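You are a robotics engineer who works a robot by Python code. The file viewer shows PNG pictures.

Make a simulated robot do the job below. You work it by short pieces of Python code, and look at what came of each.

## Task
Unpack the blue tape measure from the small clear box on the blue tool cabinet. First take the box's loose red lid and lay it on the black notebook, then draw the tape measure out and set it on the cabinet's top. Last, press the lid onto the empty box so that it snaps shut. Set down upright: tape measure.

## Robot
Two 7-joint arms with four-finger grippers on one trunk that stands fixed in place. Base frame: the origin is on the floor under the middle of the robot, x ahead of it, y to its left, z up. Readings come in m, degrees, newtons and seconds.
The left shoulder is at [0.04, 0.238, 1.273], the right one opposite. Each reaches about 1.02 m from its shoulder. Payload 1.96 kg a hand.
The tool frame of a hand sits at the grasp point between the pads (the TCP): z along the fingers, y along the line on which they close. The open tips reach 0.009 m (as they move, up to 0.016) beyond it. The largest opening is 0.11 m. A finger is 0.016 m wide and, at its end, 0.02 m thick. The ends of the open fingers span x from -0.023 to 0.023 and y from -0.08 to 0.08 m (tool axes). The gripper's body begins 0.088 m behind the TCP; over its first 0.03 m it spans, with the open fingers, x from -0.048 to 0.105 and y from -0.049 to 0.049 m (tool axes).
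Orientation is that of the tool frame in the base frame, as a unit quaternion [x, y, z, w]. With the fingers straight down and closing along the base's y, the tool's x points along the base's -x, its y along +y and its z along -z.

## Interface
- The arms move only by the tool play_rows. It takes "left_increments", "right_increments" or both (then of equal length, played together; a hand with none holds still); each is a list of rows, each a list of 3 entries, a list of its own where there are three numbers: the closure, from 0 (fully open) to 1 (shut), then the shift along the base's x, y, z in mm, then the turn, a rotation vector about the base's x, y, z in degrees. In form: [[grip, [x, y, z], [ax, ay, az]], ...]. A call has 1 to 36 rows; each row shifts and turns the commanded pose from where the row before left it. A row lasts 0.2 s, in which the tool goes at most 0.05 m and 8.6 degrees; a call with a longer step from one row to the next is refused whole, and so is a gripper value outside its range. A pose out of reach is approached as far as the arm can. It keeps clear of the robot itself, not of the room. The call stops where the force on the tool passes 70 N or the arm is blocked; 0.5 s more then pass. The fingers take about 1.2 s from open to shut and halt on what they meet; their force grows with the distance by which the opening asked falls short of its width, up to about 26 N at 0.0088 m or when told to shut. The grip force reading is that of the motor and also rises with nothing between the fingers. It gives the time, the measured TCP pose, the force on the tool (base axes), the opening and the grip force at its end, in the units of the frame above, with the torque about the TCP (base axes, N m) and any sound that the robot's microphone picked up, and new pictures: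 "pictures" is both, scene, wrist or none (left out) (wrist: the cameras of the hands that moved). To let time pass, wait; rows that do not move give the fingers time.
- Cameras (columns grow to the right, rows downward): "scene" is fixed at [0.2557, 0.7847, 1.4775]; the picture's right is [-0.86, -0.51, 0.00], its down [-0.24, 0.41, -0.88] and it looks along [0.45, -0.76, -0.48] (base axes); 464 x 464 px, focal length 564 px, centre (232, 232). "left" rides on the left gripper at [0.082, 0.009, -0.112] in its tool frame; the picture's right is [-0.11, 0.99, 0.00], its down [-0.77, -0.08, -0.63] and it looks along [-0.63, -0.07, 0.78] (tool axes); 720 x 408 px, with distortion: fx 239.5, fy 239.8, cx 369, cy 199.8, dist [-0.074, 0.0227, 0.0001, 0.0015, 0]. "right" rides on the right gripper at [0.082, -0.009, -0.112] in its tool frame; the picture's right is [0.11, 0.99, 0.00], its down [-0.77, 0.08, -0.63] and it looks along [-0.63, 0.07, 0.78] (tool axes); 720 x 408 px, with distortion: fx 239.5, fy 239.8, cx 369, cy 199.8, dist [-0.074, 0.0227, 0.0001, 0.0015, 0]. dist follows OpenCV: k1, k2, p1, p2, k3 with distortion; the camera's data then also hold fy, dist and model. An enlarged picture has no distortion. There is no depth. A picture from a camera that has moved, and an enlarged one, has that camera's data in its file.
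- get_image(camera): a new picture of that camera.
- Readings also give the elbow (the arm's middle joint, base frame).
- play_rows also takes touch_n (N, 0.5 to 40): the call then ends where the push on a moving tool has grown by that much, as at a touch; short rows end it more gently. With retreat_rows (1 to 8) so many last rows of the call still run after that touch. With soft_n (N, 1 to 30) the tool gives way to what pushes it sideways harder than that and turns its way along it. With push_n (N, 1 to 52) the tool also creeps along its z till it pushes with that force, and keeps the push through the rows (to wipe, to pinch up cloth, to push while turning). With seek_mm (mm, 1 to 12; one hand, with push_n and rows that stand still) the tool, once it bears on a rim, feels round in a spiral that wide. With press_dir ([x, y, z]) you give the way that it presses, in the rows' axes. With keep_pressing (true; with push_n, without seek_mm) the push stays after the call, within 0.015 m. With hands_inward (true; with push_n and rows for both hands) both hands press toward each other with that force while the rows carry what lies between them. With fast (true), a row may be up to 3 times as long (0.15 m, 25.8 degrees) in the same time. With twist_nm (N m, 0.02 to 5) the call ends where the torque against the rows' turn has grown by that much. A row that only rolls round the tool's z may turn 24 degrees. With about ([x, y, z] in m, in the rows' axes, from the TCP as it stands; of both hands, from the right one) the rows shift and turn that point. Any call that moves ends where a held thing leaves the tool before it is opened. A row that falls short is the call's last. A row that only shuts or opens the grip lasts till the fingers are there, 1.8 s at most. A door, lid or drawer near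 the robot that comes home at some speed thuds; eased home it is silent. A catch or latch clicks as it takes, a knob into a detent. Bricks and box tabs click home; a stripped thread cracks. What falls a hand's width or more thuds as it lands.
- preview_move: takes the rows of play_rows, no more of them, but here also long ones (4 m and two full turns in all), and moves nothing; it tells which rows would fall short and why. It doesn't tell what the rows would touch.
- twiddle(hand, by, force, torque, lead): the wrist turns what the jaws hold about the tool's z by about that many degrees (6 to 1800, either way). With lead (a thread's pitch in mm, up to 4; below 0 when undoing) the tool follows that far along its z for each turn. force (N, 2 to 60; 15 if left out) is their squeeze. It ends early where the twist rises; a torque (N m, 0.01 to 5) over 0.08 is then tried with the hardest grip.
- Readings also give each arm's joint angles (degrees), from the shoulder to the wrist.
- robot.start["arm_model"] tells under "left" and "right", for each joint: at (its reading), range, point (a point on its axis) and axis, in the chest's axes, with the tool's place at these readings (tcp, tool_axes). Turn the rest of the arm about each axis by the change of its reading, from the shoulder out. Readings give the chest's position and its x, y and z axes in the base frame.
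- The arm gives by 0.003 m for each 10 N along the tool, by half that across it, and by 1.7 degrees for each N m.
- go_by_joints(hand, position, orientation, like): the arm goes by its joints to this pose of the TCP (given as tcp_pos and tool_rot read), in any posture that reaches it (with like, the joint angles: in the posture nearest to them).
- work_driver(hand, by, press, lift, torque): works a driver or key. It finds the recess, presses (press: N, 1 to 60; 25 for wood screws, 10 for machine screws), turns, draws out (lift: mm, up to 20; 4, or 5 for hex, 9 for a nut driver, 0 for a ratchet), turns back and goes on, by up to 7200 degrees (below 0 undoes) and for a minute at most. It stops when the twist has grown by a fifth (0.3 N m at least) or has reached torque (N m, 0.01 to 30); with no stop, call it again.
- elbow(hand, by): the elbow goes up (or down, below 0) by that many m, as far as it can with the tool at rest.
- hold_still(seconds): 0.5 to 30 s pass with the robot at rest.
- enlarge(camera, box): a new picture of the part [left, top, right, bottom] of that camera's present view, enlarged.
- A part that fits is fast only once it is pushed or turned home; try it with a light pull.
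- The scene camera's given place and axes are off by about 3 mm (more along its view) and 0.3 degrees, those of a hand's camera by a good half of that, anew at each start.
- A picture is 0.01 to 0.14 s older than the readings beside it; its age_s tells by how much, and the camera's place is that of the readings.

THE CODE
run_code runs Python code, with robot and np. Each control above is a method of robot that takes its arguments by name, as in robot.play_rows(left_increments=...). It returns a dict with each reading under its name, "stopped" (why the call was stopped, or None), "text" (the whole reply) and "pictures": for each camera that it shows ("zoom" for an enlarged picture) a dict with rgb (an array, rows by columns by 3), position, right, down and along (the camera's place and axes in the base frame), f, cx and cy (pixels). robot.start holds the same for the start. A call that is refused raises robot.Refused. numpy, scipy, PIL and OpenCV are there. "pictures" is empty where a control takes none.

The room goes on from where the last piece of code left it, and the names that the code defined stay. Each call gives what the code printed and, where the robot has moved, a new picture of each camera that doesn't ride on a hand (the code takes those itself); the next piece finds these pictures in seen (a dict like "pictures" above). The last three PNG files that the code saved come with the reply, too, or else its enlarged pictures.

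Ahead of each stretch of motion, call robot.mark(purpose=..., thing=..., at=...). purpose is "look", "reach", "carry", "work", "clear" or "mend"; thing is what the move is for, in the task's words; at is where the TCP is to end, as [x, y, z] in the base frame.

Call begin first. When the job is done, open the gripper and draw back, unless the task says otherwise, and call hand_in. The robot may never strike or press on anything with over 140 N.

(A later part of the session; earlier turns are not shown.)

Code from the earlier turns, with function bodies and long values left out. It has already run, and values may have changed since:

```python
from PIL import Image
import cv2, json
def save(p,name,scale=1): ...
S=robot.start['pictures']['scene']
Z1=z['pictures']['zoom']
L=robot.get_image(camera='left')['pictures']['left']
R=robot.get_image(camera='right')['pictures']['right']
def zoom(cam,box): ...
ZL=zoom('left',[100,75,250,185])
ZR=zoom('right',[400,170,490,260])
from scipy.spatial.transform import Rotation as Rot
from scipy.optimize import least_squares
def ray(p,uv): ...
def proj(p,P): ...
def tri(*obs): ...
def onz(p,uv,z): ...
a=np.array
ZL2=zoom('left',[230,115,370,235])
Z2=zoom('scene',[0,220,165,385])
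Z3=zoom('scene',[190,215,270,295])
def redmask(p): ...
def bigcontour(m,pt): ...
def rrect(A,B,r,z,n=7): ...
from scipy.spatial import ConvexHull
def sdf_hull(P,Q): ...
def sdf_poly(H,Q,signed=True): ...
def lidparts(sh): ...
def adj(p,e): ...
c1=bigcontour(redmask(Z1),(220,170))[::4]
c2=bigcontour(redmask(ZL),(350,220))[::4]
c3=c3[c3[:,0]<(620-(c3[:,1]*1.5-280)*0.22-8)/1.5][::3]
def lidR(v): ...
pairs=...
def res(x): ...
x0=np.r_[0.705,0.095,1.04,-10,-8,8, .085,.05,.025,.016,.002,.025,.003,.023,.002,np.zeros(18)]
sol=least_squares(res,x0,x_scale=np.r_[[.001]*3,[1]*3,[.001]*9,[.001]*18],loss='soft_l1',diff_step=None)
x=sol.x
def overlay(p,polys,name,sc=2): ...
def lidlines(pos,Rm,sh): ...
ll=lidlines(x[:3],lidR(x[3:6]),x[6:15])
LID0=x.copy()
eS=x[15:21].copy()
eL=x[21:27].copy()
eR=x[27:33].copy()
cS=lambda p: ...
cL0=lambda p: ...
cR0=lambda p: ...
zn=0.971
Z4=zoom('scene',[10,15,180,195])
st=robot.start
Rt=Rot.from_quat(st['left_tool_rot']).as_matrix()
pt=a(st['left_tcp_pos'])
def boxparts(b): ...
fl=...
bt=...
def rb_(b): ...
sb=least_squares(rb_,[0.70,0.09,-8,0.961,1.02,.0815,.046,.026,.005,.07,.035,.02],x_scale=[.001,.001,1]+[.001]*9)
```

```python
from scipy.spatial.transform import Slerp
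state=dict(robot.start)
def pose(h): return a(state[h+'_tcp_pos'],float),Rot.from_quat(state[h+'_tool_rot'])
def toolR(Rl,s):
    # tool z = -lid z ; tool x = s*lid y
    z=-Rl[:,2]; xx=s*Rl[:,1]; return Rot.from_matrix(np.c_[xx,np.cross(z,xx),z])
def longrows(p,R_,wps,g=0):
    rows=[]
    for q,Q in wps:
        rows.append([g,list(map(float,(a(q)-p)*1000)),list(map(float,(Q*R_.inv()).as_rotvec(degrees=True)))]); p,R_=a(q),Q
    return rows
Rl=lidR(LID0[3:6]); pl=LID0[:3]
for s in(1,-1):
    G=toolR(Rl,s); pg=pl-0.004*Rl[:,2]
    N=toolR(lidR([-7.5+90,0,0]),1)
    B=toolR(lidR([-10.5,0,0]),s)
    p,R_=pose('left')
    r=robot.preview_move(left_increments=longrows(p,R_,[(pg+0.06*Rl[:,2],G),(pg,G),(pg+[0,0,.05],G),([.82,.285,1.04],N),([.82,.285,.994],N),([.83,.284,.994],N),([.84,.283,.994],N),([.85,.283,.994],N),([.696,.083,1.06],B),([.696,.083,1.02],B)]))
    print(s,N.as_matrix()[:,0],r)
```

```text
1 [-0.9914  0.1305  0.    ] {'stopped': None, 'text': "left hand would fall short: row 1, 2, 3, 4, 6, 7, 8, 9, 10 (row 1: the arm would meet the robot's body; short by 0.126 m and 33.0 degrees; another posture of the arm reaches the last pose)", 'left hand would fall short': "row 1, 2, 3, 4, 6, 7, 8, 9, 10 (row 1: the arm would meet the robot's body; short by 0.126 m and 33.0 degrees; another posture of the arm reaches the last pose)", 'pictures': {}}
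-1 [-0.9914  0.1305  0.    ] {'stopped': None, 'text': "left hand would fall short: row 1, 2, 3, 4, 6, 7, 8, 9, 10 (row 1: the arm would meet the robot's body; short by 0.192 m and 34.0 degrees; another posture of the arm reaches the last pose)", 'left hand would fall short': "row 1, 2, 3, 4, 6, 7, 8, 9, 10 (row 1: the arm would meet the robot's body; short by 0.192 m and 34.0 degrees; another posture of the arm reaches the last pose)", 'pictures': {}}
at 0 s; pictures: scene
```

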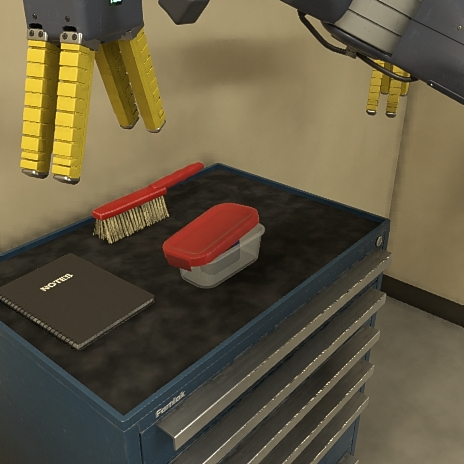

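```python
AM=robot.start['arm_model']; CH=a(robot.start['chest position'])
def fk(h,q):
    m=AM[h]; Rr=np.eye(3); t=np.zeros(3); pts=[]
    for i in range(7):
        ax=a(m['axis'][i]); ax=ax/np.linalg.norm(ax); P=a(m['point'][i])
        pts.append(Rr@P+t+CH)
        Ri=Rot.from_rotvec(ax*np.radians(q[i]-m['at'][i])).as_matrix()
        t=Rr@(P-Ri@P)+t; Rr=Rr@Ri
    return Rr@a(m['tcp'])+t+CH, Rr@a(m['tool_axes']).T, a(pts)
def ik(h,p,R_,q0,w=1e-4):
    rg=a(AM[h]['range'])
    def f(q):
        P,M,_=fk(h,q)
        return np.r_[(P-p)*10,(Rot.from_matrix(M)*R_.inv()).as_rotvec()*2,(q-q0)*w]
    s=least_squares(f,np.clip(q0,rg[:,0]+1.1,rg[:,1]-1.1),bounds=(rg[:,0]+1,rg[:,1]-1))
    P,M,pts=fk(h,s.x)
    return s.x.round(0),round(np.linalg.norm(P-p)*1000,1),round(np.degrees((Rot.from_matrix(M)*R_.inv()).magnitude()),1),pts[3].round(2)
rng=np.random.default_rng(0)
for h in('left','right'):
  for s in(1,-1):
    G=toolR(Rl,s); print(h,s)
    print('  from now',ik(h,pg,G,a(AM[h]['at'])))
    rg=a(AM[h]['range'])
    for k in range(10):
        r=ik(h,pg,G,rng.uniform(rg[:,0],rg[:,1]))
        if r[1]<2: print('  ',r)
print('nb')
for xx in(.80,.81,.82,.83,.84):
    print(xx,ik('left',a([xx,.285,.994]),N,a(AM['left']['at'])))
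```

```text
left 1
  from now (array([108., -22., 146.,  53.,  20.,  96.,  39.]), np.float64(13.0), np.float64(4.1), array([0.45, 0.09, 1.37]))
   (array([  74.,   13.,  -57.,   61., -161.,  141.,   70.]), np.float64(0.0), np.float64(0.0), array([0.47, 0.31, 1.17]))
   (array([  83.,   16.,  -77.,   61.,  132., -121.,  -12.]), np.float64(0.0), np.float64(0.0), array([0.47, 0.33, 1.23]))
left -1
  from now (array([ 76., -22.,  50.,  43.,  57., 163., 171.]), np.float64(33.7), np.float64(8.2), array([0.45, 0.1 , 1.19]))
   (array([ 103.,   13., -122.,   61.,  -79.,   89.,  -88.]), np.float64(0.0), np.float64(0.0), array([0.47, 0.31, 1.35]))
   (array([  80.,   16.,  -71.,   61.,  130., -127.,  171.]), np.float64(0.0), np.float64(0.0), array([0.47, 0.33, 1.21]))
   (array([  70.,    9.,  -45.,   61.,  129., -157., -171.]), np.float64(0.0), np.float64(0.0), array([0.46, 0.29, 1.14]))
   (array([ 103.,   13., -123.,   61.,  154.,  -88.,  144.]), np.float64(0.0), np.float64(0.0), array([0.47, 0.31, 1.35]))
right 1
  from now (array([  91.,  -20., -104.,   16., -118.,  121.,  -87.]), np.float64(0.0), np.float64(0.0), array([ 0.44, -0.06,  1.27]))
   (array([  92.,  -22., -123.,   14.,  163., -118.,  171.]), np.float64(1.5), np.float64(0.6), array([ 0.44, -0.05,  1.27]))
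   (array([  86.,  -21.,  -67.,   16., -163.,  131.,  -94.]), np.float64(0.0), np.float64(0.0), array([ 0.44, -0.05,  1.26]))
right -1
  from now (array([ 117.,   -8., -140.,   87.,  -90.,   42., -171.]), np.float64(46.6), np.float64(36.0), array([ 0.44, -0.15,  1.45]))
   (array([  92.,  -20., -114.,   16., -106.,  119.,   94.]), np.float64(0.0), np.float64(0.0), array([ 0.44, -0.06,  1.27]))
   (array([ 82., -22., -40.,  18., 163., 139.,  79.]), np.float64(0.5), np.float64(0.1), array([ 0.44, -0.05,  1.24]))
nb
0.8 (array([ 84., -13.,  83.,  39.,  63., 108., 112.]), np.float64(0.0), np.float64(0.0), array([0.48, 0.17, 1.23]))
0.81 (array([ 85., -11.,  86.,  33.,  61., 106., 117.]), np.float64(0.0), np.float64(0.0), array([0.48, 0.19, 1.24]))
0.82 (array([ 86.,  -7.,  90.,  23.,  58., 104., 123.]), np.float64(0.0), np.float64(0.0), array([0.48, 0.22, 1.24]))
0.83 (array([ 87.,  -1.,  95.,  10.,  53., 103., 132.]), np.float64(2.0), np.float64(0.7), array([0.48, 0.26, 1.24]))
0.84 (array([ 86.,  -1.,  92.,  10.,  58., 101., 132.]), np.float64(6.4), np.float64(2.1), array([0.48, 0.26, 1.24]))
at 0 s; pictures: none, as the robot has not moved
```

```python
q0=a(AM['left']['at'])
for s in(1,-1):
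    G=toolR(Rl,s); pg=pl-0.004*Rl[:,2]+0.015*s*Rl[:,1]; pre=pg+0.10*Rl[:,2]
    for j3 in(-70,-95,-120):
        q,e1,e2,el=ik('left',pre,G,a([95,16,j3,61,-110,110,80 if s==1 else -100.]))
        print('s',s,q,e1,el)
        P=[fk('left',q0+(q-q0)*t) for t in np.linspace(0,1,11)]
        T=a([p[0] for p in P]); d=T[-1]-T[0]; d/=np.linalg.norm(d)
        dev=np.linalg.norm(np.cross(T-T[0],d),axis=1).max()
        print('   dev',dev.round(3),'max',T.max(0),'min',T.min(0),'elbow min z',min(p[2][3][2] for p in P).round(2))
        if j3==-95: print(T.round(2))
        qq=q
        for P_,Q in[(pg,G),(a([.77,.2,1.06]),Slerp([0,1],Rot.concatenate([G,N]))(.5)),(a([.817,.286,1.04]),N),(a([.817,.286,.994]),N)]:
            r=ik('left',P_,Q,qq); qq=r[0]; print('      ',r)
```

```text
s 1 [  96.   17.  -89.   55. -118.  122.   79.] 0.0 [0.47 0.33 1.32]
   dev 0.545 max [0.7231 0.5022 1.7053] min [ 0.3331 -0.0504  1.1302] elbow min z 1.32
       (array([  87.,   18.,  -86.,   61., -120.,  114.,   87.]), np.float64(0.0), np.float64(0.0), array([0.47, 0.34, 1.25]))
       (array([  89.,   20.,  -84.,   49., -127.,  115.,  118.]), np.float64(0.0), np.float64(0.0), array([0.47, 0.36, 1.27]))
       (array([  88.,   16.,  -83.,   28., -133.,  112.,  148.]), np.float64(0.0), np.float64(0.0), array([0.47, 0.33, 1.26]))
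       (array([  85.,   15.,  -82.,   27., -133.,  107.,  150.]), np.float64(0.0), np.float64(0.0), array([0.47, 0.32, 1.24]))
s 1 [  99.   16.  -96.   55. -109.  116.   81.] 0.0 [0.47 0.33 1.34]
   dev 0.568 max [0.7237 0.5002 1.7181] min [ 0.3248 -0.0728  1.1315] elbow min z 1.34
[[ 0.6   0.43  1.31]
 [ 0.52  0.5   1.41]
 [ 0.44  0.5   1.53]
 [ 0.37  0.44  1.63]
 [ 0.32  0.32  1.7 ]
 [ 0.33  0.18  1.72]
 [ 0.38  0.04  1.67]
 [ 0.46 -0.05  1.56]
 [ 0.56 -0.07  1.42]
 [ 0.66 -0.02  1.26]
 [ 0.72  0.11  1.13]]
       (array([  91.,   18.,  -94.,   61., -111.,  108.,   90.]), np.float64(0.0), np.float64(0.0), array([0.47, 0.34, 1.27]))
       (array([  92.,   20.,  -93.,   49., -116.,  109.,  121.]), np.float64(0.0), np.float64(0.0), array([0.47, 0.36, 1.29]))
       (array([  90.,   16.,  -94.,   28., -121.,  108.,  150.]), np.float64(0.0), np.float64(0.0), array([0.47, 0.33, 1.27]))
       (array([  87.,   15.,  -93.,   27., -121.,  103.,  152.]), np.float64(0.0), np.float64(0.0), array([0.47, 0.32, 1.25]))
s 1 [ 102.   16. -105.   55.  -99.  111.   82.] 0.0 [0.47 0.33 1.36]
   dev 0.589 max [0.7214 0.4987 1.7289] min [ 0.3162 -0.0857  1.1244] elbow min z 1.35
       (array([  94.,   18., -103.,   61., -101.,  101.,   91.]), np.float64(0.0), np.float64(0.0), array([0.47, 0.34, 1.3 ]))
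       (array([  96.,   20., -103.,   49., -104.,  103.,  123.]), np.float64(0.0), np.float64(0.0), array([0.47, 0.36, 1.31]))
       (array([  93.,   15., -105.,   28., -108.,  103.,  152.]), np.float64(0.0), np.float64(0.0), array([0.47, 0.32, 1.29]))
       (array([  89.,   15., -104.,   27., -108.,  100.,  153.]), np.float64(0.0), np.float64(0.0), array([0.48, 0.32, 1.26]))
s -1 [  96.   14.  -88.   55. -118.  122.  -99.] 0.0 [0.47 0.31 1.32]
   dev 0.548 max [0.7166 0.4979 1.7055] min [ 0.3354 -0.0721  1.1349] elbow min z 1.32
       (array([  87.,   16.,  -86.,   61., -121.,  114.,  -91.]), np.float64(0.0), np.float64(0.0), array([0.47, 0.33, 1.25]))
       (array([  93.,   17.,  -96.,   44., -118.,  114., -154.]), np.float64(0.0), np.float64(0.0), array([0.47, 0.33, 1.29]))
       (array([ 105.,   23., -128.,   60.,  -90.,   74., -171.]), np.float64(21.1), np.float64(13.1), array([0.45, 0.39, 1.36]))
       (array([ 101.,   23., -128.,   58.,  -90.,   71., -171.]), np.float64(20.0), np.float64(12.3), array([0.45, 0.38, 1.33]))
s -1 [  99.   14.  -96.   55. -109.  116.  -97.] 0.0 [0.47 0.31 1.34]
   dev 0.57 max [0.719  0.4971 1.7179] min [ 0.3259 -0.0878  1.1308] elbow min z 1.34
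[[ 0.6   0.43  1.31]
 [ 0.52  0.49  1.41]
 [ 0.44  0.5   1.53]
 [ 0.37  0.44  1.63]
 [ 0.33  0.32  1.7 ]
 [ 0.33  0.17  1.72]
 [ 0.37  0.04  1.67]
 [ 0.45 -0.06  1.56]
 [ 0.55 -0.09  1.41]
 [ 0.65 -0.03  1.26]
 [ 0.72  0.09  1.13]]
       (array([  91.,   16.,  -94.,   61., -111.,  108.,  -88.]), np.float64(0.0), np.float64(0.0), array([0.47, 0.33, 1.28]))
       (array([  95.,   16., -103.,   44., -110.,  110., -152.]), np.float64(0.0), np.float64(0.0), array([0.47, 0.33, 1.31]))
       (array([ 105.,   23., -128.,   60.,  -90.,   74., -171.]), np.float64(21.1), np.float64(13.1), array([0.45, 0.39, 1.36]))
       (array([ 101.,   23., -128.,   58.,  -90.,   71., -171.]), np.float64(20.0), np.float64(12.3), array([0.45, 0.38, 1.33]))
s -1 [ 102.   13. -104.   55.  -99.  111.  -95.] 0.0 [0.47 0.31 1.36]
   dev 0.591 max [0.7146 0.4944 1.729 ] min [ 0.3147 -0.1076  1.1282] elbow min z 1.36
       (array([  95.,   15., -102.,   61., -101.,  102.,  -87.]), np.float64(0.0), np.float64(0.0), array([0.47, 0.32, 1.3 ]))
       (array([  98.,   16., -110.,   44., -101.,  106., -151.]), np.float64(0.0), np.float64(0.0), array([0.47, 0.33, 1.32]))
       (array([ 105.,   23., -128.,   60.,  -90.,   74., -171.]), np.float64(21.1), np.float64(13.1), array([0.45, 0.39, 1.36]))
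       (array([ 101.,   23., -128.,   58.,  -90.,   71., -171.]), np.float64(20.0), np.float64(12.3), array([0.45, 0.38, 1.33]))
at 0 s; pictures: none, as the robot has not moved
```

```python
import time
s=1
G=toolR(Rl,1); pg=pl-0.004*Rl[:,2]+0.015*Rl[:,1]; pre=pg+0.06*Rl[:,2]
B=toolR(lidR([-10.5,0,0]),1)
p,R_=pose('left')
rest=[(pre,G),(pg,G),(pg+[0,0,.05],G),([.817,.285,1.04],N),([.817,.285,.994],N),([.817,.285,1.06],N),([.699,.098,1.06],B),([.699,.098,1.02],B)]
t0=time.time()
for via in([.76,.28,1.12],[.80,.25,1.12],[.82,.2,1.12],[.78,.15,1.12],[.72,.33,1.12]):
    for tilt in(0,20,35):
        for fr in(0,.6):
            Q=Rot.from_euler('y',-tilt,degrees=True)*Slerp([0,1],Rot.concatenate([R_,G]))(fr)
            r=robot.preview_move(left_increments=longrows(p,R_,[(via,Q)]+rest))
            print(via,tilt,fr,r['text'][:170])
print(time.time()-t0)
```

```text
[0.76, 0.28, 1.12] 0 0 left hand would fall short: row 2, 3, 4, 5, 8, 9 (row 2: the arm would meet the robot's body; short by 0.016 m and 9.0 degrees; another posture of the arm reaches the las
[0.76, 0.28, 1.12] 0 0.6 left hand would fall short: row 2, 3, 4, 5, 8, 9 (row 2: the arm would meet the robot's body; short by 0.009 m and 2.0 degrees; another posture of the arm reaches the las
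[0.76, 0.28, 1.12] 20 0 left hand would fall short: row 2, 3, 4, 5, 8, 9 (row 2: the arm would meet the robot's body; short by 0.019 m and 12.0 degrees; another posture of the arm reaches the la
[0.76, 0.28, 1.12] 20 0.6 left hand would fall short: row 2, 3, 4, 5, 8, 9 (row 2: the arm would meet the robot's body; short by 0.022 m and 6.0 degrees; another posture of the arm reaches the las
[0.76, 0.28, 1.12] 35 0 left hand would fall short: row 2, 3, 4, 5 (row 2: joint 5, 6 at its end (1 is at the shoulder); short by 0.029 m and 19.0 degrees; another posture of the arm reaches the
[0.76, 0.28, 1.12] 35 0.6 left hand would fall short: row 2, 3, 4, 5, 8, 9 (row 2: the arm would meet the robot's body; short by 0.055 m and 18.0 degrees; another posture of the arm reaches the la
[0.8, 0.25, 1.12] 0 0 left hand would fall short: row 2, 3, 4, 5, 8, 9 (row 2: the arm would meet the robot's body; short by 0.011 m and 8.0 degrees; another posture of the arm reaches the las
[0.8, 0.25, 1.12] 0 0.6 left hand would fall short: row 2, 3, 4, 5, 8, 9 (row 2: the arm would meet the robot's body; short by 0.007 m and 2.0 degrees; another posture of the arm reaches the las
[0.8, 0.25, 1.12] 20 0 left hand would fall short: row 2, 3, 4, 5, 8, 9 (row 2: the arm would meet the robot's body; short by 0.014 m and 9.0 degrees; another posture of the arm reaches the las
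[0.8, 0.25, 1.12] 20 0.6 left hand would fall short: row 2, 3, 4, 5, 8, 9 (row 2: the arm would meet the robot's body; short by 0.014 m and 4.0 degrees; another posture of the arm reaches the las
[0.8, 0.25, 1.12] 35 0 left hand would fall short: row 2, 3, 4, 5 (row 2: joint 5, 6 at its end (1 is at the shoulder); short by 0.021 m and 15.0 degrees; another posture of the arm reaches the
[0.8, 0.25, 1.12] 35 0.6 left hand would fall short: row 2, 3, 4, 5, 8, 9 (row 2: the arm would meet the robot's body; short by 0.03 m and 10.0 degrees; another posture of the arm reaches the las
[0.82, 0.2, 1.12] 0 0 left hand would fall short: row 2, 3, 4, 5, 8, 9 (row 2: the arm would meet the robot's body; short by 0.009 m and 7.0 degrees; another posture of the arm reaches the las
[0.82, 0.2, 1.12] 0 0.6 left hand would fall short: row 1, 2, 3, 4, 5, 8, 9 (row 1: the arm is stretched; short by 0.014 m and 3.0 degrees; another posture of the arm reaches the last pose)
[0.82, 0.2, 1.12] 20 0 left hand would fall short: row 2, 3, 4, 5, 8, 9 (row 2: the arm would meet the robot's body; short by 0.012 m and 9.0 degrees; another posture of the arm reaches the las
[0.82, 0.2, 1.12] 20 0.6 left hand would fall short: row 2, 3, 4, 5, 8, 9 (row 2: the arm would meet the robot's body; short by 0.012 m and 4.0 degrees; another posture of the arm reaches the las
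[0.82, 0.2, 1.12] 35 0 left hand would fall short: row 2, 3, 4, 5 (row 2: joint 5, 6 at its end (1 is at the shoulder); short by 0.015 m and 12.0 degrees; another posture of the arm reaches the
[0.82, 0.2, 1.12] 35 0.6 left hand would fall short: row 2, 3, 4, 5, 8, 9 (row 2: joint 2, 6 at its end (1 is at the shoulder); short by 0.055 m and 23.0 degrees; another posture of the arm reach
[0.78, 0.15, 1.12] 0 0 left hand would fall short: row 2, 3, 4, 5, 8, 9 (row 2: the arm would meet the robot's body; short by 0.018 m and 25.0 degrees; another posture of the arm reaches the la
[0.78, 0.15, 1.12] 0 0.6 left hand would fall short: row 2, 3, 4, 5, 8, 9 (row 2: the arm would meet the robot's body; short by 0.009 m and 5.0 degrees; another posture of the arm reaches the las
[0.78, 0.15, 1.12] 20 0 left hand would fall short: row 1, 2, 3, 4, 5, 8, 9 (row 1: the arm would meet the robot's body; short by 0.178 m and 10.0 degrees; another posture of the arm reaches the
[0.78, 0.15, 1.12] 20 0.6 left hand would fall short: row 1, 2, 3, 4, 5, 8, 9 (row 1: the arm would meet the robot's body; short by 0.156 m and 27.0 degrees; another posture of the arm reaches the
[0.78, 0.15, 1.12] 35 0 left hand would fall short: row 1, 2, 3, 4, 5, 8, 9 (row 1: joint 2, 6 at its end (1 is at the shoulder); short by 0.229 m and 21.0 degrees; another posture of the arm re
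[0.78, 0.15, 1.12] 35 0.6 left hand would fall short: row 1, 2, 3, 4, 5, 8, 9 (row 1: joint 2, 6 at its end (1 is at the shoulder); short by 0.225 m and 42.0 degrees; another posture of the arm re
[0.72, 0.33, 1.12] 0 0 left hand would fall short: row 2, 3, 4, 5, 8, 9 (row 2: the arm would meet the robot's body; short by 0.021 m and 10.0 degrees; another posture of the arm reaches the la
[0.72, 0.33, 1.12] 0 0.6 left hand would fall short: row 2, 3, 4, 5, 8, 9 (row 2: the arm would meet the robot's body; short by 0.016 m and 3.0 degrees; another posture of the arm reaches the las
[0.72, 0.33, 1.12] 20 0 left hand would fall short: row 2, 3, 4, 5, 8, 9 (row 2: the arm would meet the robot's body; short by 0.026 m and 13.0 degrees; another posture of the arm reaches the la
[0.72, 0.33, 1.12] 20 0.6 left hand would fall short: row 2, 3, 4, 5, 8, 9 (row 2: the arm would meet the robot's body; short by 0.032 m and 7.0 degrees; another posture of the arm reaches the las
[0.72, 0.33, 1.12] 35 0 left hand would fall short: row 2, 3, 4, 5, 8, 9 (row 2: the arm would meet the robot's body; short by 0.032 m and 16.0 degrees; another posture of the arm reaches the la
[0.72, 0.33, 1.12] 35 0.6 left hand would fall short: row 2, 3, 4, 5, 8, 9 (row 2: the arm would meet the robot's body; short by 0.07 m and 18.0 degrees; another posture of the arm reaches the las
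19.220654249191284
at 0 s; pictures: scene
```

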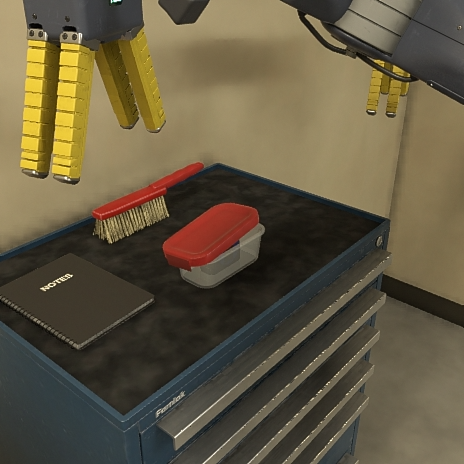

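```python
from scipy.optimize import minimize
pre=pg+0.09*Rl[:,2]
rg=a(AM['left']['range'])
def pathinfo(qs,n=8):
    P=[]
    for qa,qb in zip(qs[:-1],qs[1:]):
        P+=[fk('left',qa+(qb-qa)*t) for t in np.linspace(0,1,n+1)[(1 if P else 0):]]
    T=a([p_[0] for p_ in P]); Rs=Rot.from_matrix(a([p_[1] for p_ in P])); E=a([p_[2][3] for p_ in P])
    return T,Rs,E
best=[]
for j3 in(-60,-95):
    q2=ik('left',pre,G,a([92,16,j3,58,-205-j3,120,80.]))[0]
    def cost(q1):
        T,Rs,E=pathinfo([q0,q1,q2],6)
        Ln=np.linalg.norm(np.diff(T,axis=0),axis=1).sum(); An=(Rs[1:]*Rs[:-1].inv()).magnitude().sum()
        return Ln+0.1*An+10*np.maximum(1.11-T[:,2],0).sum()+10*np.maximum(T[:,0]-.82,0).sum()+10*np.maximum(1.14-E[:,2],0).sum()
    r=minimize(lambda v:cost(v*50),a([75,0,0,55,-50,150,75.])/50,bounds=(rg+[8,-8])/50,method='L-BFGS-B',options=dict(maxiter=60))
    q1=r.x*50; T,Rs,E=pathinfo([q0,q1,q2])
    print(r.fun,q1.round(0),q2); print(np.c_[T,Rs.as_matrix()[:,:,2],Rs.as_matrix()[:,:,0],E].round(2)); best.append((q1,q2))
```

```text
1.5421150375185082 [ 68.   0.   1.  53. -49. 152.  75.] [  88.   16.  -72.   56. -140.  135.   73.]
[[ 0.6   0.43  1.31  0.    0.   -1.   -0.99 -0.16 -0.    0.45  0.15  1.41]
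 [ 0.57  0.47  1.32 -0.18  0.19 -0.96 -0.95 -0.28  0.12  0.46  0.16  1.38]
 [ 0.55  0.49  1.35 -0.37  0.36 -0.85 -0.88 -0.43  0.2   0.47  0.17  1.35]
 [ 0.53  0.5   1.38 -0.55  0.49 -0.68 -0.78 -0.58  0.22  0.48  0.19  1.31]
 [ 0.52  0.49  1.41 -0.7   0.56 -0.45 -0.68 -0.72  0.17  0.48  0.2   1.28]
 [ 0.53  0.46  1.43 -0.81  0.56 -0.18 -0.58 -0.81  0.06  0.48  0.21  1.25]
 [ 0.54  0.41  1.44 -0.86  0.51  0.09 -0.51 -0.85 -0.1   0.48  0.22  1.21]
 [ 0.56  0.36  1.44 -0.86  0.39  0.34 -0.49 -0.83 -0.28  0.47  0.23  1.18]
 [ 0.59  0.3   1.41 -0.81  0.22  0.54 -0.51 -0.73 -0.46  0.46  0.24  1.14]
 [ 0.58  0.21  1.44 -0.84 -0.06  0.54 -0.41 -0.6  -0.69  0.47  0.25  1.16]
 [ 0.58  0.13  1.44 -0.85 -0.32  0.42 -0.29 -0.39 -0.87  0.47  0.26  1.18]
 [ 0.58  0.06  1.41 -0.82 -0.54  0.21 -0.17 -0.13 -0.98  0.47  0.27  1.19]
 [ 0.59  0.01  1.35 -0.75 -0.66 -0.07 -0.05  0.16 -0.99  0.48  0.28  1.21]
 [ 0.61 -0.    1.28 -0.64 -0.68 -0.37  0.04  0.44 -0.89  0.48  0.29  1.22]
 [ 0.64  0.01  1.21 -0.49 -0.58 -0.65  0.11  0.7  -0.71  0.48  0.3   1.24]
 [ 0.68  0.05  1.16 -0.33 -0.39 -0.86  0.14  0.88 -0.45  0.48  0.32  1.25]
 [ 0.72  0.12  1.12 -0.17 -0.12 -0.98  0.13  0.98 -0.14  0.47  0.33  1.27]]
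1.515949330503016 [ 68.   6.  -4.  10. -84. 156.  39.] [  97.   17.  -93.   56. -112.  117.   81.]
[[ 0.6   0.43  1.31  0.    0.   -1.   -0.99 -0.16 -0.    0.45  0.15  1.41]
 [ 0.58  0.47  1.33 -0.26  0.25 -0.93 -0.96 -0.2   0.21  0.46  0.17  1.38]
 [ 0.56  0.49  1.37 -0.51  0.47 -0.72 -0.86 -0.31  0.4   0.47  0.19  1.35]
 [ 0.57  0.49  1.41 -0.7   0.59 -0.4  -0.7  -0.49  0.51  0.48  0.2   1.31]
 [ 0.58  0.46  1.45 -0.8   0.6  -0.   -0.52 -0.69  0.51  0.48  0.22  1.28]
 [ 0.62  0.41  1.46 -0.78  0.48  0.4  -0.34 -0.86  0.38  0.48  0.24  1.25]
 [ 0.67  0.35  1.43 -0.66  0.25  0.71 -0.21 -0.97  0.14  0.48  0.25  1.21]
 [ 0.71  0.29  1.36 -0.45 -0.06  0.89 -0.18 -0.97 -0.15  0.47  0.27  1.18]
 [ 0.74  0.24  1.24 -0.22 -0.38  0.9  -0.26 -0.86 -0.43  0.46  0.29  1.14]
 [ 0.73  0.18  1.28 -0.33 -0.63  0.7  -0.27 -0.65 -0.71  0.47  0.29  1.17]
 [ 0.72  0.12  1.29 -0.42 -0.8   0.43 -0.23 -0.37 -0.9   0.47  0.29  1.19]
 [ 0.71  0.08  1.28 -0.47 -0.88  0.12 -0.15 -0.05 -0.99  0.48  0.3   1.21]
 [ 0.71  0.05  1.25 -0.47 -0.86 -0.2  -0.06  0.26 -0.96  0.48  0.3   1.24]
 [ 0.7   0.04  1.22 -0.43 -0.76 -0.5   0.02  0.54 -0.84  0.48  0.31  1.26]
 [ 0.71  0.05  1.19 -0.35 -0.58 -0.73  0.09  0.76 -0.65  0.48  0.32  1.28]
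 [ 0.71  0.08  1.15 -0.26 -0.36 -0.9   0.13  0.9  -0.41  0.47  0.33  1.3 ]
 [ 0.72  0.12  1.12 -0.15 -0.12 -0.98  0.15  0.98 -0.15  0.47  0.34  1.32]]
at 0 s; pictures: none, as the robot has not moved
```

```python
def segdev(qa,qb):
    T=a([fk('left',qa+(qb-qa)*t)[0] for t in np.linspace(0,1,15)]); d=T[-1]-T[0]
    t=np.clip((T-T[0])@d/(d@d),0,1); return np.linalg.norm(T-T[0]-t[:,None]*d,axis=1).max().round(3), (min(T[0,2],T[-1,2])-T[:,2].min()).round(3)
best=[]
for init in([88,16,-80,56,130,-128,-10.],):
    q2=ik('left',pre,G,a(init))[0]
    qq=q2
    for P_,Q in[(pg,G),(a([.77,.2,1.06]),Slerp([0,1],Rot.concatenate([G,N]))(.5)),(a([.817,.286,1.04]),N),(a([.817,.286,.994]),N),(a([.699,.098,1.02]),B)]:
        r=ik('left',P_,Q,qq); qq=r[0]; print('      ',r)
    T,Rs,E=pathinfo([q0,q2],10); print(segdev(q0,q2)); print(np.c_[T,Rs.as_matrix()[:,:,2],Rs.as_matrix()[:,:,0],E].round(2))
    for q1i in([45,0,0,90,80,0,20.],[60,-5,30,70,100,100,60.],[60,5,-30,70,100,-100,0.]):
        r=minimize(lambda v:cost(v*50),a(q1i)/50,bounds=(rg+[8,-8])/50,method='L-BFGS-B',options=dict(maxiter=50))
        q1=r.x*50; T,Rs,E=pathinfo([q0,q1,q2],6)
        print(r.fun,q1.round(0),q2,segdev(q0,q1),segdev(q1,q2)); print(np.c_[T,Rs.as_matrix()[:,:,2],Rs.as_matrix()[:,:,0],E].round(2)); best.append((q1,q2))
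```

```text
(array([  82.,   17.,  -76.,   61.,  131., -122.,  -13.]), np.float64(0.0), np.float64(0.0), array([0.47, 0.34, 1.22]))
       (array([  88.,   20.,  -81.,   49.,  128., -116.,   15.]), np.float64(0.0), np.float64(0.0), array([0.47, 0.36, 1.26]))
       (array([  89.,   16.,  -87.,   28.,  123., -110.,   40.]), np.float64(0.0), np.float64(0.0), array([0.47, 0.33, 1.27]))
       (array([  86.,   15.,  -88.,   27.,  120., -105.,   37.]), np.float64(0.0), np.float64(0.0), array([0.47, 0.32, 1.24]))
       (array([  83.,   19.,  -81.,   73.,  120., -116.,   -9.]), np.float64(0.0), np.float64(0.0), array([0.47, 0.35, 1.23]))
(np.float64(0.657), np.float64(0.0))
[[ 0.6   0.43  1.31  0.    0.   -1.   -0.99 -0.16 -0.    0.45  0.15  1.41]
 [ 0.58  0.54  1.41 -0.01  0.52 -0.86 -0.99  0.14  0.1   0.46  0.17  1.4 ]
 [ 0.56  0.6   1.56 -0.    0.91 -0.42 -0.89  0.19  0.41  0.46  0.19  1.4 ]
 [ 0.56  0.57  1.74  0.02  0.98  0.19 -0.73 -0.12  0.68  0.47  0.21  1.39]
 [ 0.58  0.45  1.88  0.09  0.67  0.74 -0.51 -0.6   0.61  0.47  0.22  1.39]
 [ 0.63  0.26  1.92  0.21  0.09  0.97 -0.31 -0.94  0.16  0.47  0.24  1.37]
 [ 0.69  0.07  1.85  0.34 -0.5   0.8  -0.19 -0.86 -0.47  0.47  0.25  1.36]
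 [ 0.74 -0.06  1.68  0.39 -0.87  0.29 -0.17 -0.38 -0.91  0.48  0.27  1.35]
 [ 0.76 -0.08  1.46  0.32 -0.89 -0.33 -0.18  0.28 -0.94  0.48  0.29  1.33]
 [ 0.75 -0.02  1.27  0.11 -0.59 -0.8  -0.09  0.8  -0.6   0.48  0.31  1.31]
 [ 0.72  0.11  1.13 -0.14 -0.12 -0.98  0.16  0.98 -0.14  0.47  0.33  1.29]]
2.288378172528926 [72. -2.  8. 76. 81.  4. 21.] [  91.   16.  -77.   56.  141. -130.  -11.] (np.float64(0.25), np.float64(0.0)) (np.float64(0.306), np.float64(0.0))
[[ 0.6   0.43  1.31  0.    0.   -1.   -0.99 -0.16 -0.    0.45  0.15  1.41]
 [ 0.58  0.52  1.34 -0.08  0.41 -0.91 -0.98  0.12  0.14  0.47  0.16  1.37]
 [ 0.58  0.59  1.4  -0.1   0.78 -0.62 -0.87  0.23  0.44  0.47  0.18  1.33]
 [ 0.61  0.62  1.5  -0.04  0.98 -0.18 -0.66  0.11  0.75  0.48  0.19  1.29]
 [ 0.66  0.57  1.59  0.11  0.95  0.3  -0.4  -0.23  0.88  0.48  0.2   1.25]
 [ 0.73  0.46  1.65  0.32  0.66  0.68 -0.21 -0.65  0.73  0.48  0.22  1.21]
 [ 0.8   0.31  1.63  0.52  0.18  0.84 -0.16 -0.94  0.3   0.47  0.23  1.17]
 [ 0.81  0.13  1.64  0.52 -0.37  0.77 -0.26 -0.93 -0.27  0.48  0.24  1.19]
 [ 0.79 -0.02  1.57  0.44 -0.78  0.44 -0.31 -0.59 -0.74  0.48  0.26  1.22]
 [ 0.77 -0.09  1.44  0.31 -0.95 -0.04 -0.3  -0.06 -0.95  0.48  0.27  1.24]
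 [ 0.75 -0.08  1.31  0.16 -0.84 -0.51 -0.21  0.48 -0.85  0.48  0.29  1.25]
 [ 0.74 -0.01  1.2   0.   -0.53 -0.85 -0.05  0.85 -0.53  0.48  0.31  1.27]
 [ 0.72  0.11  1.13 -0.14 -0.12 -0.98  0.16  0.98 -0.14  0.47  0.33  1.29]]
2.207088692557037 [ 64.  45. -61. 109.  79. 110.  22.] [  91.   16.  -77.   56.  141. -130.  -11.] (np.float64(0.33), np.float64(0.0)) (np.float64(0.207), np.float64(0.006))
[[ 0.6   0.43  1.31  0.    0.   -1.   -0.99 -0.16 -0.    0.45  0.15  1.41]
 [ 0.54  0.56  1.37  0.03  0.35 -0.94 -0.97 -0.22 -0.12  0.47  0.22  1.37]
 [ 0.47  0.62  1.46 -0.06  0.7  -0.71 -0.97 -0.2  -0.12  0.48  0.29  1.32]
 [ 0.45  0.61  1.54 -0.18  0.94 -0.3  -0.98 -0.18  0.04  0.47  0.35  1.27]
 [ 0.49  0.54  1.59 -0.18  0.96  0.2  -0.92 -0.24  0.32  0.44  0.42  1.22]
 [ 0.57  0.45  1.54  0.03  0.78  0.62 -0.69 -0.43  0.58  0.4   0.48  1.17]
 [ 0.65  0.39  1.39  0.43  0.5   0.75 -0.33 -0.69  0.65  0.34  0.53  1.14]
 [ 0.73  0.25  1.41  0.57  0.01  0.82 -0.17 -0.98  0.14  0.38  0.5   1.15]
 [ 0.79  0.12  1.37  0.68 -0.48  0.56 -0.23 -0.86 -0.46  0.4   0.47  1.17]
 [ 0.82  0.03  1.28  0.6  -0.79  0.08 -0.39 -0.38 -0.84  0.43  0.44  1.2 ]
 [ 0.79 -0.    1.19  0.36 -0.83 -0.44 -0.45  0.26 -0.85  0.45  0.4   1.22]
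 [ 0.75  0.03  1.13  0.05 -0.57 -0.82 -0.26  0.79 -0.56  0.46  0.37  1.26]
 [ 0.72  0.11  1.13 -0.14 -0.12 -0.98  0.16  0.98 -0.14  0.47  0.33  1.29]]
2.029483567066084 [  72.    9.   46.   42.  156. -156.   77.] [  91.   16.  -77.   56.  141. -130.  -11.] (np.float64(0.366), np.float64(0.004)) (np.float64(0.136), np.float64(0.0))
[[ 0.6   0.43  1.31  0.    0.   -1.   -0.99 -0.16 -0.    0.45  0.15  1.41]
 [ 0.64  0.59  1.33  0.01  0.61 -0.79 -0.94  0.27  0.19  0.47  0.18  1.37]
 [ 0.74  0.67  1.42  0.32  0.93 -0.2  -0.81  0.37  0.46  0.48  0.21  1.33]
 [ 0.82  0.63  1.53  0.54  0.68  0.49 -0.79  0.2   0.58  0.48  0.24  1.28]
 [ 0.82  0.51  1.56  0.44  0.08  0.9  -0.9  -0.01  0.44  0.48  0.27  1.24]
 [ 0.77  0.39  1.48  0.14 -0.51  0.85 -0.99 -0.13  0.08  0.47  0.3   1.2 ]
 [ 0.73  0.32  1.32 -0.03 -0.88  0.47 -0.92 -0.16 -0.35  0.46  0.33  1.16]
 [ 0.74  0.25  1.35 -0.08 -0.98  0.17 -0.82 -0.03 -0.57  0.47  0.33  1.19]
 [ 0.74  0.18  1.35 -0.12 -0.98 -0.16 -0.68  0.2  -0.71  0.47  0.33  1.22]
 [ 0.73  0.12  1.32 -0.14 -0.88 -0.46 -0.49  0.47 -0.74  0.47  0.33  1.24]
 [ 0.73  0.09  1.27 -0.14 -0.68 -0.72 -0.28  0.72 -0.63  0.47  0.32  1.26]
 [ 0.73  0.08  1.2  -0.14 -0.42 -0.9  -0.06  0.91 -0.41  0.47  0.33  1.27]
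 [ 0.72  0.11  1.13 -0.14 -0.12 -0.98  0.16  0.98 -0.14  0.47  0.33  1.29]]
at 0 s; pictures: none, as the robot has not moved
```

```python
pre=pg+0.10*Rl[:,2]
def full(qs,n):
    P=[]
    for qa,qb in zip(qs[:-1],qs[1:]):
        P+=[fk('left',qa+(qb-qa)*t) for t in np.linspace(0,1,n+1)[(1 if P else 0):]]
    return a([p_[0] for p_ in P]),Rot.from_matrix(a([p_[1] for p_ in P])),a([p_[2][3] for p_ in P]),a([p_[2][5] for p_ in P])
def dv(T):
    d=T[-1]-T[0]; t=np.clip((T-T[0])@d/(d@d),0,1); return np.linalg.norm(T-T[0]-t[:,None]*d,axis=1)
cands=[]
for j3 in(-70,-95):
    q2=ik('left',pre,G,a([92,16,j3,58,-205-j3,120,80.]))[0]
    def cost2(q1):
        T,Rs,E,W=full([q0,q1,q2],6)
        Ln=np.linalg.norm(np.diff(T,axis=0),axis=1).sum(); An=(Rs[1:]*Rs[:-1].inv()).magnitude().sum()
        pen=np.r_[np.maximum(1.12-T[:,2],0),np.maximum(1.21-W[:,2],0),np.maximum(1.14-E[:,2],0),np.maximum(dv(T[:7])-.17,0),np.maximum(dv(T[6:])-.17,0)]
        return Ln+0.05*An+300*(pen**2).sum()
    bb=rg+[8,-8]; bb[3,0]=20; bb[5,1]=150
    r=minimize(lambda v:cost2(v*50),a([75,3,-5,40,-60,145,60.])/50,bounds=bb/50,method='L-BFGS-B',options=dict(maxiter=80))
    q1=r.x*50; T,Rs,E,W=full([q0,q1,q2],6)
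    print(r.fun,q1.round(0),q2,segdev(q0,q1),segdev(q1,q2)); print(np.c_[T,Rs.as_matrix()[:,:,2],T+Rs.apply([.1,0,-.11]),W].round(2)); cands.append((q1,q2))
```

```text
1.2536326100032071 [ 68.   9.  -1.  39. -65. 150.  60.] [  92.   16.  -78.   55. -132.  131.   75.] (np.float64(0.169), np.float64(0.0)) (np.float64(0.17), np.float64(0.0))
[[ 0.6   0.43  1.31  0.    0.   -1.    0.5   0.42  1.42  0.6   0.43  1.54]
 [ 0.56  0.49  1.34 -0.3   0.28 -0.91  0.5   0.43  1.46  0.63  0.43  1.54]
 [ 0.53  0.52  1.38 -0.6   0.47 -0.65  0.52  0.41  1.49  0.66  0.41  1.53]
 [ 0.52  0.51  1.43 -0.82  0.52 -0.26  0.55  0.38  1.49  0.71  0.39  1.49]
 [ 0.54  0.46  1.46 -0.9   0.41  0.18  0.6   0.32  1.46  0.75  0.37  1.42]
 [ 0.59  0.39  1.45 -0.82  0.15  0.55  0.66  0.28  1.38  0.78  0.35  1.33]
 [ 0.65  0.31  1.38 -0.63 -0.2   0.75  0.69  0.24  1.25  0.79  0.35  1.21]
 [ 0.65  0.2   1.4  -0.65 -0.51  0.57  0.7   0.2   1.26  0.8   0.31  1.27]
 [ 0.64  0.11  1.37 -0.64 -0.72  0.25  0.7   0.17  1.25  0.79  0.27  1.32]
 [ 0.65  0.05  1.31 -0.59 -0.79 -0.14  0.71  0.16  1.23  0.78  0.23  1.35]
 [ 0.66  0.03  1.24 -0.49 -0.7  -0.53  0.72  0.17  1.22  0.77  0.19  1.36]
 [ 0.69  0.06  1.18 -0.34 -0.46 -0.82  0.74  0.19  1.22  0.77  0.16  1.37]
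 [ 0.72  0.12  1.14 -0.16 -0.12 -0.98  0.75  0.23  1.23  0.76  0.14  1.36]]
1.3184282199444086 [ 77.  -2.  14.  20. -90. 150.  52.] [  98.   17.  -94.   55. -112.  118.   80.] (np.float64(0.173), np.float64(0.0)) (np.float64(0.171), np.float64(0.0))
[[ 0.6   0.43  1.31  0.    0.   -1.    0.5   0.42  1.42  0.6   0.43  1.54]
 [ 0.57  0.47  1.34 -0.34  0.3  -0.89  0.51  0.41  1.47  0.65  0.4   1.55]
 [ 0.55  0.48  1.4  -0.64  0.52 -0.57  0.54  0.38  1.51  0.69  0.37  1.53]
 [ 0.56  0.46  1.46 -0.81  0.58 -0.11  0.59  0.32  1.52  0.74  0.32  1.49]
 [ 0.6   0.39  1.5  -0.82  0.44  0.36  0.65  0.25  1.49  0.79  0.29  1.42]
 [ 0.66  0.29  1.49 -0.69  0.14  0.71  0.71  0.18  1.4   0.81  0.26  1.32]
 [ 0.71  0.19  1.4  -0.48 -0.25  0.84  0.74  0.13  1.27  0.82  0.25  1.21]
 [ 0.7   0.11  1.43 -0.55 -0.6   0.58  0.74  0.12  1.29  0.82  0.25  1.3 ]
 [ 0.68  0.04  1.41 -0.55 -0.81  0.2   0.74  0.11  1.29  0.81  0.23  1.36]
 [ 0.68  0.01  1.35 -0.48 -0.85 -0.22  0.74  0.12  1.28  0.79  0.2   1.4 ]
 [ 0.69  0.01  1.28 -0.37 -0.71 -0.59  0.75  0.14  1.27  0.78  0.17  1.42]
 [ 0.71  0.05  1.2  -0.25 -0.45 -0.86  0.75  0.18  1.25  0.77  0.15  1.4 ]
 [ 0.72  0.13  1.13 -0.15 -0.11 -0.98  0.76  0.24  1.22  0.76  0.15  1.35]]
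at 0 s; pictures: none, as the robot has not moved
```

```python
def upd(r):
    for k,v in r.items():
        if k!='pictures': state[k]=v
    return r
def show(r,h='left'):
    print('stopped:',r['stopped']); print('\n'.join(l for l in r['text'].split('\n') if not l.startswith(('chest',)+(('right',) if h=='left' else ('left',) if h=='right' else ()))))
q1,q2=cands[0]
P1,M1,_=fk('left',q1)
robot.mark(purpose='reach',thing='red lid',at=[float(v) for v in pg])
r=upd(robot.go_by_joints(hand='left',position=P1.tolist(),orientation=Rot.from_matrix(M1).as_quat().tolist(),like=q1.tolist())); show(r)
if r['stopped'] is None and np.abs(a(r['left_joint angles'])-q1).max()<15:
    r=upd(robot.go_by_joints(hand='left',position=pre.tolist(),orientation=G.as_quat().tolist(),like=q2.tolist())); show(r)
    L1=robot.get_image(camera='left')['pictures']['left']; save(L1,'l.png',1.5)
print(pre,G.as_quat())
```

```text
Traceback (most recent call last):
  File "code13", line 11, in <module>
    r=upd(robot.go_by_joints(hand='left',position=P1.tolist(),orientation=Rot.from_matrix(M1).as_quat().tolist(),like=q1.tolist())); show(r)
          ~~~~~~~~~~~~~~~~~~^^^^^^^^^^^^^^^^^^^^^^^^^^^^^^^^^^^^^^^^^^^^^^^^^^^^^^^^^^^^^^^^^^^^^^^^^^^^^^^^^^^^^^^^^^^^^^^^^^^^^^
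Refused: it found no way there; nothing moved
at 0 s; pictures: scene
```

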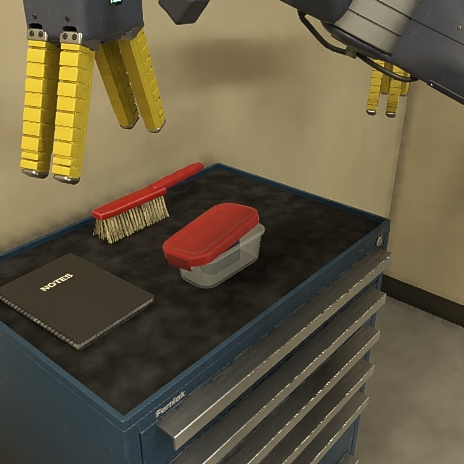

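```python
try:
    r=upd(robot.go_by_joints(hand='left',position=pre.tolist(),orientation=G.as_quat().tolist(),like=q2.tolist())); show(r)
    L1=robot.get_image(camera='left')['pictures']['left']; save(L1,'l.png',1.5)
except robot.Refused as e: print(e)
print(pre,G.as_quat())
```

```text
stopped: None
time: 6.6
left_tcp_pos: [0.7247, 0.1199, 1.1306]
left_tool_rot: [0.756, 0.647, -0.1, -0.006]
left_force: [0.3, 1.3, 0.2]
left_ft_torque: [0.0, -0.02, -0.05]
left_gripper_width: 0.1101
left_finger_force: 0.1
left_joint angles: [91.9, 16.1, -78.9, 54.5, -130.9, 129.9, 74.6]
left_elbow: [0.4712, 0.3315, 1.2927]
[0.7234 0.1195 1.1309] [ 0.7553  0.6481 -0.0971 -0.0065]
at 7 s; pictures: scene, l.png
```

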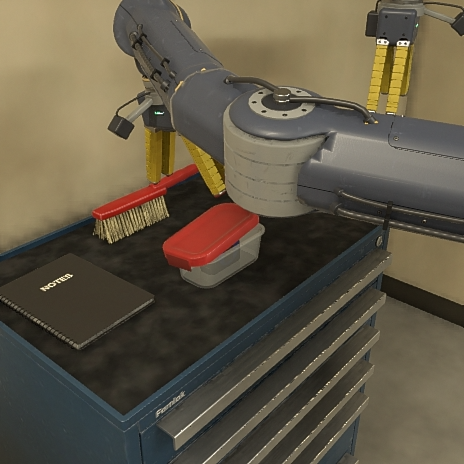

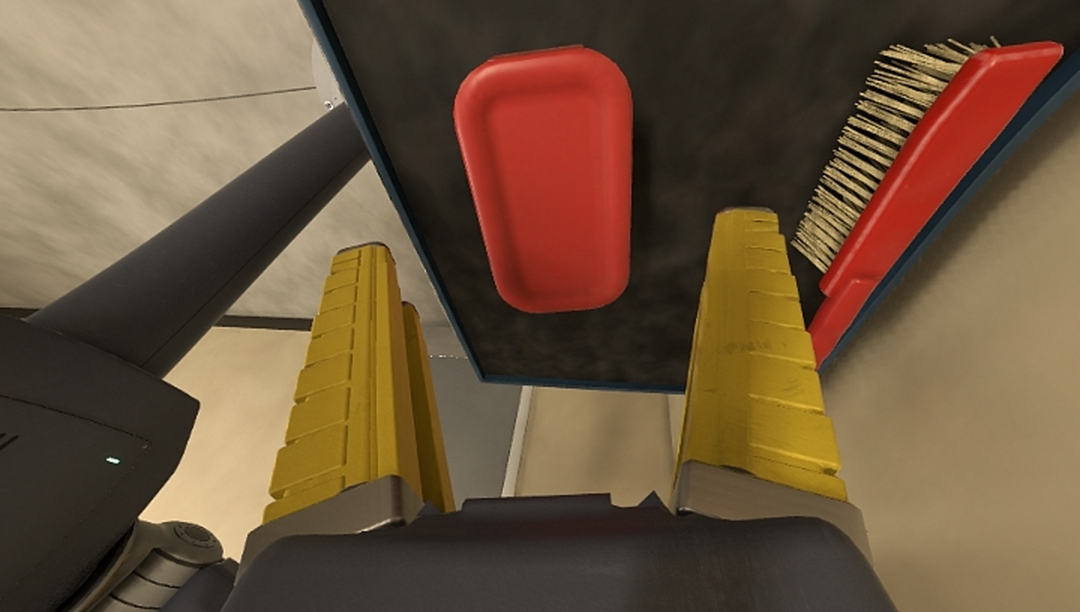

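```python
ZL3=zoom('left',[270,20,460,220]); st3=dict(state)
def adjc(p,e):
    M=a([p['right'],p['down'],p['along']]).T
    return adj(p,np.r_[M@e[:3],M@e[3:]])
def toc(p,e):
    M=a([p['right'],p['down'],p['along']]); return np.r_[M@e[:3],M@e[3:]]
c4=bigcontour(redmask(ZL3),proj(ZL3,pl)[0])[::4]
def rrect(A,B,r,z,n=7):
    pts=[]
    for sx,sy,a0 in [(1,1,0),(-1,1,90),(-1,-1,180),(1,-1,270)]:
        t=np.radians(a0+np.linspace(0,90,n))
        pts.append(np.c_[sx*(B-r)+r*np.cos(t), sy*(A-r)+r*np.sin(t), np.full(n,z)])
    return np.vstack(pts)
def lidsd(p,c,pos,Rm,sh):
    return np.min([sdf_hull(proj(p,q@Rm.T+pos),c) for q in lidparts(sh)],axis=0)+0.5
def res2(x):
    pos=x[:3]; Rm=lidR(x[3:6]); sh=x[6:15]; eS=x[15:21]; eL=x[21:27]; eR=x[27:33]
    out=[lidsd(adjc(p,e),c,pos,Rm,sh)*0.4 for p,c,e in((Z1,c1,eS),(ZL,c2,eL),(ZR,c3,eR),(ZL3,c4,eL))]
    A,B,r,h,bev,tw,tt,tb,tk=sh
    T=lambda v:a(v)@Rm.T+pos
    for p,e,v,uv in[(Z1,eS,[-tw,A+tk,-tt],a([272,540])/2),(ZL,eL,[-tw,A+tk,-tt],a([829,318])/1.5),(ZR,eR,[-tw,-A-tk,-tt],a([470,346])/1.5),(Z1,eS,[tw,A+tk,-tt],a([114,492])/2)]:
        out.append((proj(adjc(p,e),T(v))[0]-uv)*0.7)
    for (p1,u1),(p2,u2) in pairs:
        o1,d1=ray(adjc(p1,eS),u1);o2,d2=ray(adjc(p2,eL),u2); n=np.cross(d1,d2); out.append([(o2-o1)@n/np.linalg.norm(n)/0.0005])
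    out+= [eS/a([.003]*3+[.0052]*3)*1.7,eL/a([.0018]*3+[.003]*3)*1.7,eR/a([.0018]*3+[.003]*3)*1.7]
    return np.concatenate(out)
x0=np.r_[LID0[:15],toc(Z1,LID0[15:21]),toc(ZL,LID0[21:27]),toc(ZR,LID0[27:33])]
sol=least_squares(res2,x0,x_scale=np.r_[[.001]*3,[1]*3,[.001]*9,[.001]*18])
x=sol.x; LID1=x.copy(); print(sol.cost,x[:6],x[6:15],x[15:21],x[21:27],x[27:],sep='\n')
sh=x[6:15].copy(); eS=x[15:21].copy(); eL=x[21:27].copy(); eR=x[27:33].copy()
cS=lambda p:adjc(p,eS); cL=lambda p:adjc(p,eL); cR=lambda p:adjc(p,eR)
overlay(cL(ZL3),lidlines(x[:3],lidR(x[3:6]),sh),'o2.png',2)
ZF=zoom('left',[200,110,540,260]); p,R_=pose('left')
overlay(cL(ZF),[R_.apply(a([[-.023,-.055,0],[.023,-.055,0],[.023,.055,0],[-.023,.055,0]]))+p],'zf.png',2)
```

```text
36.78826583856003
[ 0.7062  0.0935  1.0393 -8.0989 -7.9189  7.9046]
[0.0845 0.049  0.0287 0.0179 0.0024 0.0251 0.006  0.0271 0.0006]
[-0.0009 -0.0005  0.0022 -0.0001  0.003  -0.0033]
[ 0.001   0.0003  0.0001 -0.0011  0.0013 -0.0014]
[ 0.     -0.0005 -0.0006 -0.0005  0.0002 -0.0001]
at 7 s; pictures: o2.png, zf.png
```

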